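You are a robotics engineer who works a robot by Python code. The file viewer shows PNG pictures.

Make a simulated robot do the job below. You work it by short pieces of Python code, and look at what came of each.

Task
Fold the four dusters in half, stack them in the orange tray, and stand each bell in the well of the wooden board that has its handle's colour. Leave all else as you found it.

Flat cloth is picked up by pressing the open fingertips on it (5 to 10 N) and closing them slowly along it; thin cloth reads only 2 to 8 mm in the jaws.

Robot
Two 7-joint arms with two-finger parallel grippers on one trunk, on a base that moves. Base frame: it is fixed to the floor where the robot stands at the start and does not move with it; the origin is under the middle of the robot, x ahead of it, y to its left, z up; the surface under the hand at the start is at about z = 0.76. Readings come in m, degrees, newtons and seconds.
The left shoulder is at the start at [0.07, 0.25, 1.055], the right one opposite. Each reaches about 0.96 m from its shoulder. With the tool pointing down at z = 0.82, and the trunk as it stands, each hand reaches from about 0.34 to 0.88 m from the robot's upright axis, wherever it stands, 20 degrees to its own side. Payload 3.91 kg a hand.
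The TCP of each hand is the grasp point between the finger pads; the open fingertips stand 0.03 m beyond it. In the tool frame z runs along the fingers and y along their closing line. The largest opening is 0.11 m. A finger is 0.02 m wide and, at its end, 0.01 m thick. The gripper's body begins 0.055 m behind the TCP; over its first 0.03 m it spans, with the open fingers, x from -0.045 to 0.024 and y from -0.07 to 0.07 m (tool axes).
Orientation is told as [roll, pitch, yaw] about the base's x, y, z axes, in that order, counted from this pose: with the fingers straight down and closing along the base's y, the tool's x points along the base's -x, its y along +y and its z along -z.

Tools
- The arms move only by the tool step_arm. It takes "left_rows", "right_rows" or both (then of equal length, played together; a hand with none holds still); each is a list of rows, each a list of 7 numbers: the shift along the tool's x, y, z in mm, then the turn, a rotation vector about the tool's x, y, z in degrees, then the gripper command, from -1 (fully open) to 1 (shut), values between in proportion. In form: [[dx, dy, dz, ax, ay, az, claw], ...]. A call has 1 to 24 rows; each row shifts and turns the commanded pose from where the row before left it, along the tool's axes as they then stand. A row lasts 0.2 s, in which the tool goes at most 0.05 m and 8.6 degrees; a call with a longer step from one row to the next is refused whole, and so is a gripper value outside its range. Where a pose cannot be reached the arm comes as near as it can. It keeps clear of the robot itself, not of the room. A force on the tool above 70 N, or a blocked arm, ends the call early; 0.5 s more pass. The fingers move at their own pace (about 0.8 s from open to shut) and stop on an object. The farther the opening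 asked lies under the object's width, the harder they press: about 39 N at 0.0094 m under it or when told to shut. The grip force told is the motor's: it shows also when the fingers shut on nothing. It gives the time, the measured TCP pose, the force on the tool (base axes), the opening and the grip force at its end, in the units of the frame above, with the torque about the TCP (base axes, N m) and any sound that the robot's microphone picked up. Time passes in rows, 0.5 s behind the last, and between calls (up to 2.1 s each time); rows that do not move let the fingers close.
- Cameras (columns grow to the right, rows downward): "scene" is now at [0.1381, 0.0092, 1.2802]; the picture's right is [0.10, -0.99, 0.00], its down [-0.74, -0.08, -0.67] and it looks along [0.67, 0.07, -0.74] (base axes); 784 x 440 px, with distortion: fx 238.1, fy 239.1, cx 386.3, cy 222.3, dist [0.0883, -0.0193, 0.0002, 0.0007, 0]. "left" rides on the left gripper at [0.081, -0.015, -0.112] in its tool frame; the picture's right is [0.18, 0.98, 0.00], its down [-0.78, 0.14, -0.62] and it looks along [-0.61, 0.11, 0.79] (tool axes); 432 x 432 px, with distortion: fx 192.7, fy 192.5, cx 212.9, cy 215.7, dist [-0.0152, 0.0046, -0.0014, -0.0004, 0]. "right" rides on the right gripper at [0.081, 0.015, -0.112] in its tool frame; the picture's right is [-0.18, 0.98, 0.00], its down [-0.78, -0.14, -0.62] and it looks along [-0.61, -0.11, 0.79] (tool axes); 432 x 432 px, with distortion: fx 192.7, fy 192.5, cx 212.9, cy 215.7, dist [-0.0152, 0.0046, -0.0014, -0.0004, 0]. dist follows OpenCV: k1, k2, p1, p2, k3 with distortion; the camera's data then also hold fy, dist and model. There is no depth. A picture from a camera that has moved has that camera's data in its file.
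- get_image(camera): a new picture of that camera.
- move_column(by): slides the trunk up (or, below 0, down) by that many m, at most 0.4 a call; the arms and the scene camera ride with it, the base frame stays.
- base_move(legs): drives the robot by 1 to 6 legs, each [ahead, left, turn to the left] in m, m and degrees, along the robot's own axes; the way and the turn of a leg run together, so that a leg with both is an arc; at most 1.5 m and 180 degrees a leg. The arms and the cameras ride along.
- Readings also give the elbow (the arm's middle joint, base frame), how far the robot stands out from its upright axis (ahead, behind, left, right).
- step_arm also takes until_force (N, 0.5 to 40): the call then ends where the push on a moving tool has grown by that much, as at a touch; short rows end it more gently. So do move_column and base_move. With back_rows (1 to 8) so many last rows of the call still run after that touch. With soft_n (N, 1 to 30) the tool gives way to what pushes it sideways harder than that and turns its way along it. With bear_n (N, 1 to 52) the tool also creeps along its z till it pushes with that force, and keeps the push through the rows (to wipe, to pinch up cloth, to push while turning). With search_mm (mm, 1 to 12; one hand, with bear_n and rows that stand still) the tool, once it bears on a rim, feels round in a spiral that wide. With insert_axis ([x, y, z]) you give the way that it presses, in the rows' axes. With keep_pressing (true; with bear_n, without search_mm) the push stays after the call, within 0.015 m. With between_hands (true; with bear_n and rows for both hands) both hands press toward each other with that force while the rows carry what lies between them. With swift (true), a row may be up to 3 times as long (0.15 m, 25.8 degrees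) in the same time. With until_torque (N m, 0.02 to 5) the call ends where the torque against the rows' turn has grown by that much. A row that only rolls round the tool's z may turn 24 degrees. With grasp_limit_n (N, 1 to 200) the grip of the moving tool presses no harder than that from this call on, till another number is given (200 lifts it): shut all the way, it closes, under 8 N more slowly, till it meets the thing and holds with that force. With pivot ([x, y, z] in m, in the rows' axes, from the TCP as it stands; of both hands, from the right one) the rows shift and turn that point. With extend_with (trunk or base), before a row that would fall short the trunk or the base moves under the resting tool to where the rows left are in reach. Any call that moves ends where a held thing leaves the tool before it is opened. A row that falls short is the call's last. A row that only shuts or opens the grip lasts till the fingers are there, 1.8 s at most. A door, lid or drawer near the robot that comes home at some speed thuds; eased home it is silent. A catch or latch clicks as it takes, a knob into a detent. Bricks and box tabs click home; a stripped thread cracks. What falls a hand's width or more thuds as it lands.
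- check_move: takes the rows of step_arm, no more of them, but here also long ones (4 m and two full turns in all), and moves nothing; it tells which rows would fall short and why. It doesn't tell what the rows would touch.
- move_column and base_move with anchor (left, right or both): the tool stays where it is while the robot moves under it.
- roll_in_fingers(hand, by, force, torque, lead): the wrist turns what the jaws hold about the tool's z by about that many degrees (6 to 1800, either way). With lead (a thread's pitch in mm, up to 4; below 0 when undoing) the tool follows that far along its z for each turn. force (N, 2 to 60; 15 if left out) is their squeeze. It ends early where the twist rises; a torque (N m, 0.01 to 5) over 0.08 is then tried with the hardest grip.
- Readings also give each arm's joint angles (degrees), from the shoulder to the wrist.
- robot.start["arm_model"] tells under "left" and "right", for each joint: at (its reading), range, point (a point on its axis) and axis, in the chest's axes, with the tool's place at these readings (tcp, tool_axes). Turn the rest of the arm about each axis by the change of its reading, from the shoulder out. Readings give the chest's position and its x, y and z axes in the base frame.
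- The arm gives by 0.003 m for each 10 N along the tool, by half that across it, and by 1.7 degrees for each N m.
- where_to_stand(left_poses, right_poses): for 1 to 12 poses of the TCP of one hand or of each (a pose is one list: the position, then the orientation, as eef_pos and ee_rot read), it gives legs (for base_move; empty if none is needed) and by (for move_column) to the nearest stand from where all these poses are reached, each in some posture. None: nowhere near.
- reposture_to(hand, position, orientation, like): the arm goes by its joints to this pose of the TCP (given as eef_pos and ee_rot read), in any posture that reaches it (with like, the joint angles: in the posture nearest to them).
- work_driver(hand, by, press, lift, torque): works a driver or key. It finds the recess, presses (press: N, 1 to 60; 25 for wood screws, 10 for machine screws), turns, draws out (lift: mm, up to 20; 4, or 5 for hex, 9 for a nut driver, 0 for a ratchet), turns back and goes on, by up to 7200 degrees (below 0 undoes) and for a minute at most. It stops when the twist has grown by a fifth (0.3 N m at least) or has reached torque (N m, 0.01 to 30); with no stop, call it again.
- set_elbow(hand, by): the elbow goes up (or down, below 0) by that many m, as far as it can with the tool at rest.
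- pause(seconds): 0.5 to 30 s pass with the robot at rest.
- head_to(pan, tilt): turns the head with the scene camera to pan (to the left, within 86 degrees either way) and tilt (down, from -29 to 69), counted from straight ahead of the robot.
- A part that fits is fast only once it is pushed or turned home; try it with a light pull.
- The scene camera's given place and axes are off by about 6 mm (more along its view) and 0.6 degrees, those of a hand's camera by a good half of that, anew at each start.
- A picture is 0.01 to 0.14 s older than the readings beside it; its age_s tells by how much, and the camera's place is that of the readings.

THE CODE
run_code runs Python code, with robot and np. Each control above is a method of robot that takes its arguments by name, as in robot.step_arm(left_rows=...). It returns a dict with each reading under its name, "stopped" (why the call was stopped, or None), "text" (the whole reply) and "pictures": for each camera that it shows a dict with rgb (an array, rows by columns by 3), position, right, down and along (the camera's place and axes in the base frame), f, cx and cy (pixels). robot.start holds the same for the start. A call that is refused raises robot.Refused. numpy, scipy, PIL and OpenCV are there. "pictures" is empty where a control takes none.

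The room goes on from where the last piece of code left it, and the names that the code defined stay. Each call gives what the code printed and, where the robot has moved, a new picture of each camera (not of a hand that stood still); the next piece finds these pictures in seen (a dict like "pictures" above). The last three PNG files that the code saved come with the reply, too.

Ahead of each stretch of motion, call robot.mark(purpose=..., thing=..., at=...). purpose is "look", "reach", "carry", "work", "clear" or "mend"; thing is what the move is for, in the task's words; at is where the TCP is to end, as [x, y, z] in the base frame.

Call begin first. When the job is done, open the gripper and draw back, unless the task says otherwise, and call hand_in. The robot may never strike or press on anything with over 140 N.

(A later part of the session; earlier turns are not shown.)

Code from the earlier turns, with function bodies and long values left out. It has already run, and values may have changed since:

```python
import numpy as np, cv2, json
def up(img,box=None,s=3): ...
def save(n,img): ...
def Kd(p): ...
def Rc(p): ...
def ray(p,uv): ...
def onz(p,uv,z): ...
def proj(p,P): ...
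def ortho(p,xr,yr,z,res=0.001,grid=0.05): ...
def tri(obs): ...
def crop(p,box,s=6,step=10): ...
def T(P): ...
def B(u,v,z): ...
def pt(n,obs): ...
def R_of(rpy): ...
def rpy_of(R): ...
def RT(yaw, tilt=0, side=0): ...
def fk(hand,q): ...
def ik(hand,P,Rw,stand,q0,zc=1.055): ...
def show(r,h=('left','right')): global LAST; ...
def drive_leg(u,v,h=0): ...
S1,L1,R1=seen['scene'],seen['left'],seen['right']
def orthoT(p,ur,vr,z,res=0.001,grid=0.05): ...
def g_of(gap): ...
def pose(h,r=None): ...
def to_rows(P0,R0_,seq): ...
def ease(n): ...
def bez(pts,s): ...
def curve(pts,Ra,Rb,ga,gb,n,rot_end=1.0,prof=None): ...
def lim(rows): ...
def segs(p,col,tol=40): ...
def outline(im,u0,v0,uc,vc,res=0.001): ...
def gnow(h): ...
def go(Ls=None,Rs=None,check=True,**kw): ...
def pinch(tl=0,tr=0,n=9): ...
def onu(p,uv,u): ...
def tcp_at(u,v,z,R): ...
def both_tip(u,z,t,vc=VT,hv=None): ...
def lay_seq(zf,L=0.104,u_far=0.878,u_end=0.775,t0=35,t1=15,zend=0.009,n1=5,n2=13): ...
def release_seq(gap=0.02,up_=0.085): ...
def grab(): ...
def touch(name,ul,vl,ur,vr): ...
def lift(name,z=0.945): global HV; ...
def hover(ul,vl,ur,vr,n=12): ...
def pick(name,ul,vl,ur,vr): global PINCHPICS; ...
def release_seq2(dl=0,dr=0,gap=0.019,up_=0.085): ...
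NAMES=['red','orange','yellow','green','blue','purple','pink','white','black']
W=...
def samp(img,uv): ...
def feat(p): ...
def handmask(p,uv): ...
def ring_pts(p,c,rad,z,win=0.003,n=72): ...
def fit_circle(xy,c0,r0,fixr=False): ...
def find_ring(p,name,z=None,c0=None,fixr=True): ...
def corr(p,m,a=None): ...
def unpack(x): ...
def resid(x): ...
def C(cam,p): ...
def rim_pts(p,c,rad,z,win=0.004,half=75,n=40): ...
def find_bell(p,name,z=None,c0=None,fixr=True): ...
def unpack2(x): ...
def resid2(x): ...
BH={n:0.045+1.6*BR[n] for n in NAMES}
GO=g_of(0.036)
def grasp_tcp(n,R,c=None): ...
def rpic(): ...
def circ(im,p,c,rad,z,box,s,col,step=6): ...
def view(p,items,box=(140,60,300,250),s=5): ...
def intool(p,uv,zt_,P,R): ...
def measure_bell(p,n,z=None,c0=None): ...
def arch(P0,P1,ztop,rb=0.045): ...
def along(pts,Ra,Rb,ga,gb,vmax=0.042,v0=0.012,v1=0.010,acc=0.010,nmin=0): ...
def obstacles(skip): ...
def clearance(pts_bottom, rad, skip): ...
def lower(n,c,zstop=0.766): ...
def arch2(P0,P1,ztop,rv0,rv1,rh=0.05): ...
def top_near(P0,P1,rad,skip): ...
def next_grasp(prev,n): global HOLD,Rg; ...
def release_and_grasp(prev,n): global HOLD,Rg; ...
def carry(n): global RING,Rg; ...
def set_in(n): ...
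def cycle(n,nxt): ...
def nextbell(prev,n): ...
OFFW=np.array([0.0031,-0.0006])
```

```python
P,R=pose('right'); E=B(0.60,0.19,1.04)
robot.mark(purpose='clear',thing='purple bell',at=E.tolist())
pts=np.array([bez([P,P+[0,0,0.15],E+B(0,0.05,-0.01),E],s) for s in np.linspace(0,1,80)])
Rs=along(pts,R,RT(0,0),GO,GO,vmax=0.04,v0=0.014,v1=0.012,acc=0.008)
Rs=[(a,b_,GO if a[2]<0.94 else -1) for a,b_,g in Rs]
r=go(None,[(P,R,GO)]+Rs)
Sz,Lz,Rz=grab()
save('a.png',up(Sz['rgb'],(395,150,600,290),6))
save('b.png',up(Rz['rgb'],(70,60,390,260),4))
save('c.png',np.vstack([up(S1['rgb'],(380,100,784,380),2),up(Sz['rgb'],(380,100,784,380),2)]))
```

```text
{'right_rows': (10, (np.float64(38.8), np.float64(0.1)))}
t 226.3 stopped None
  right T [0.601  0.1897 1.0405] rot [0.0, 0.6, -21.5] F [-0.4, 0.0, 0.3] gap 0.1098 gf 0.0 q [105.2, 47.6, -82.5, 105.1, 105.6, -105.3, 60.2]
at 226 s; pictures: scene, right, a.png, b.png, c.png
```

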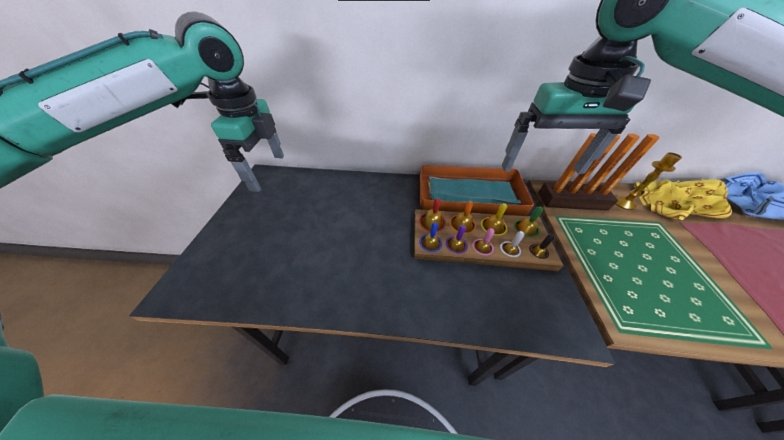

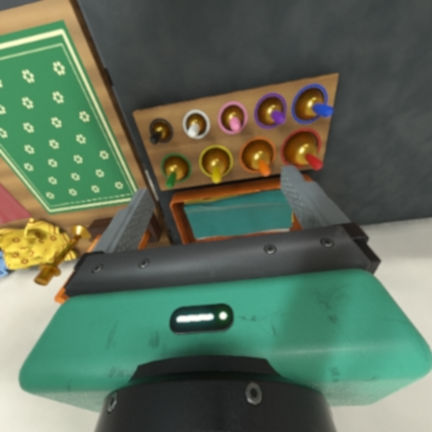

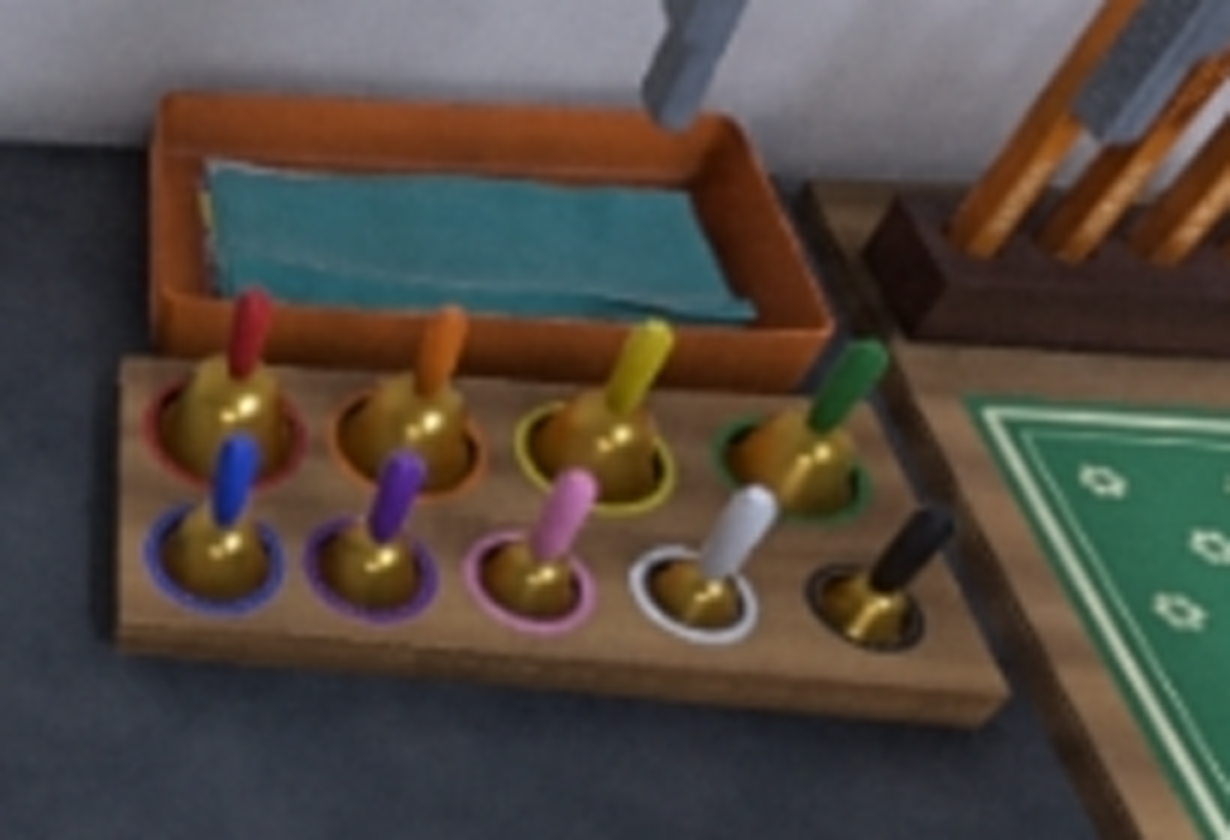

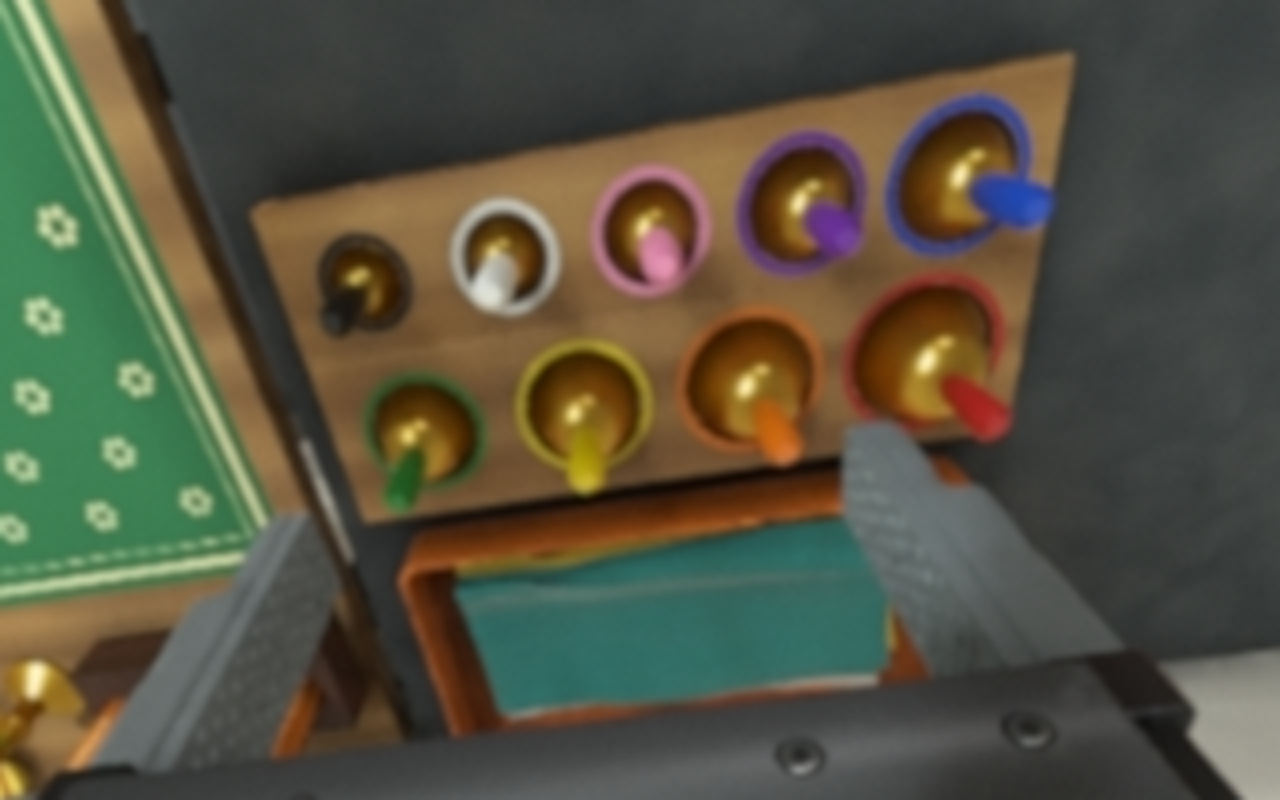

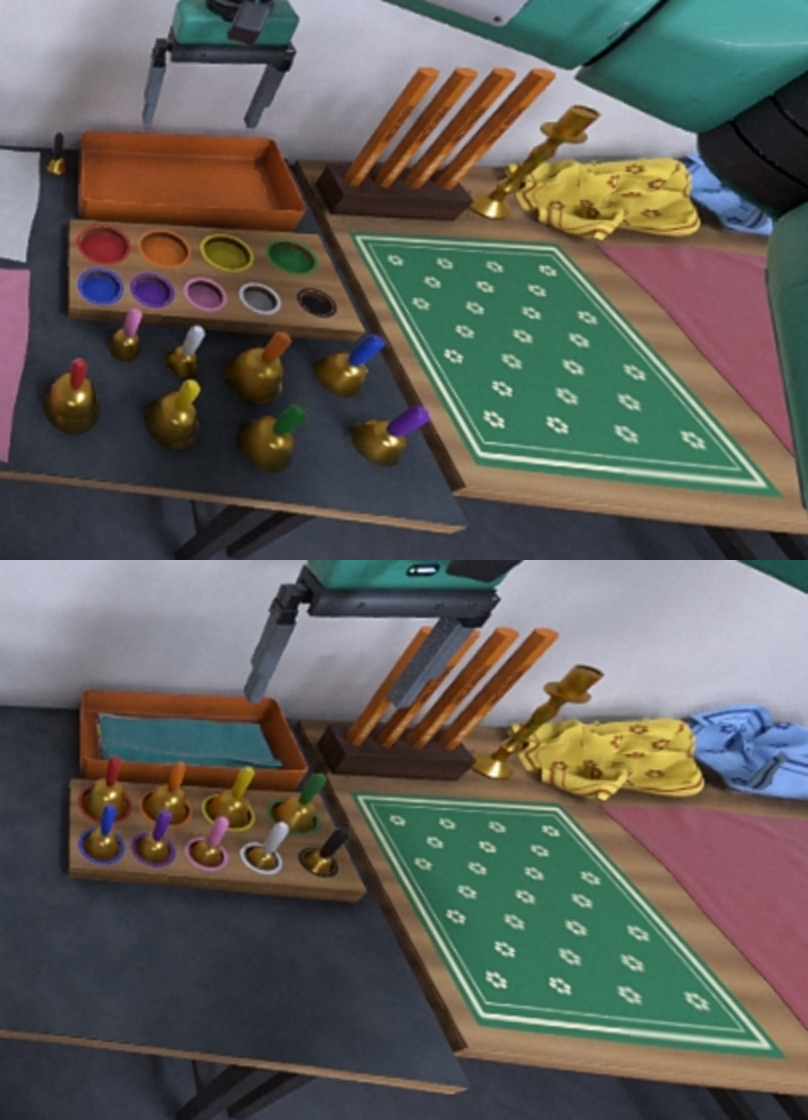

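```python
s=C('scene',Sz); q=C('right',Rz)
pt('teal fold right end',[(s,(520.5,200.7)),(q,(183.5,206.5))])
pt('teal far right corner',[(s,(509.5,181.5)),(q,(195.5,238.5))])
pt('tray near right rim',[(s,(533,203.8)),(q,(170,204))])
box=(130,70,350,200); im=up(q['rgb'],box,6).copy()
for n in NAMES:
    o=find_ring(q,n,c0=np.array(W[n][:2])+OFFW); c=o[0] if o is not None else np.array(W[n][:2])+OFFW
    circ(im,q,c,0.0045,0.7737+BH[n],box,6,(0,255,255),15)
save('a.png',im)
```

```text
teal fold right end [0.7509 0.0977 0.7999] [array([0.1, 0.1]), array([0.1, 0.1])]
teal far right corner [0.8631 0.0965 0.7844] [array([-0.6, -0.7]), array([-0.8, -0.7])]
tray near right rim [0.7369 0.0708 0.8033] [array([-0.1, -0. ]), array([-0.1, -0. ])]
at 226 s; pictures: a.png
```

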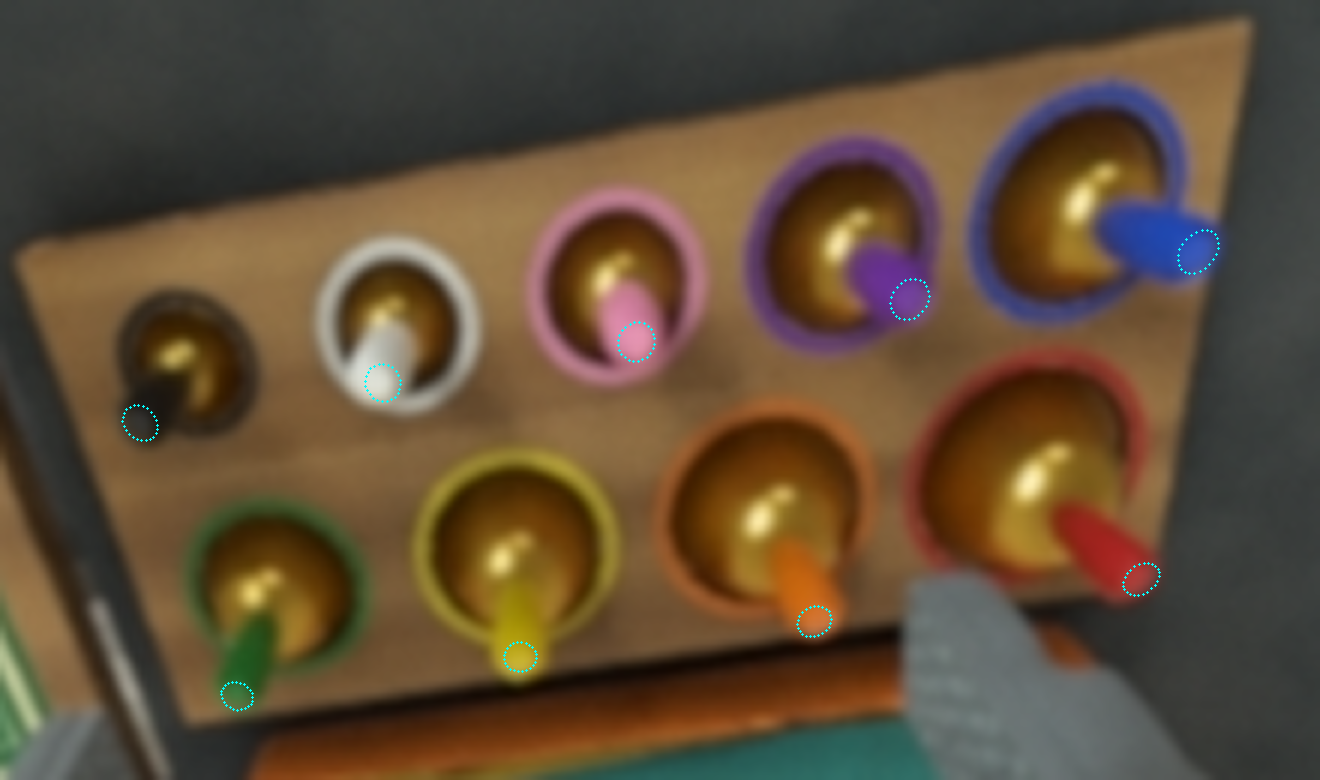

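Request:
hand_in()

```text
Handed in.
```

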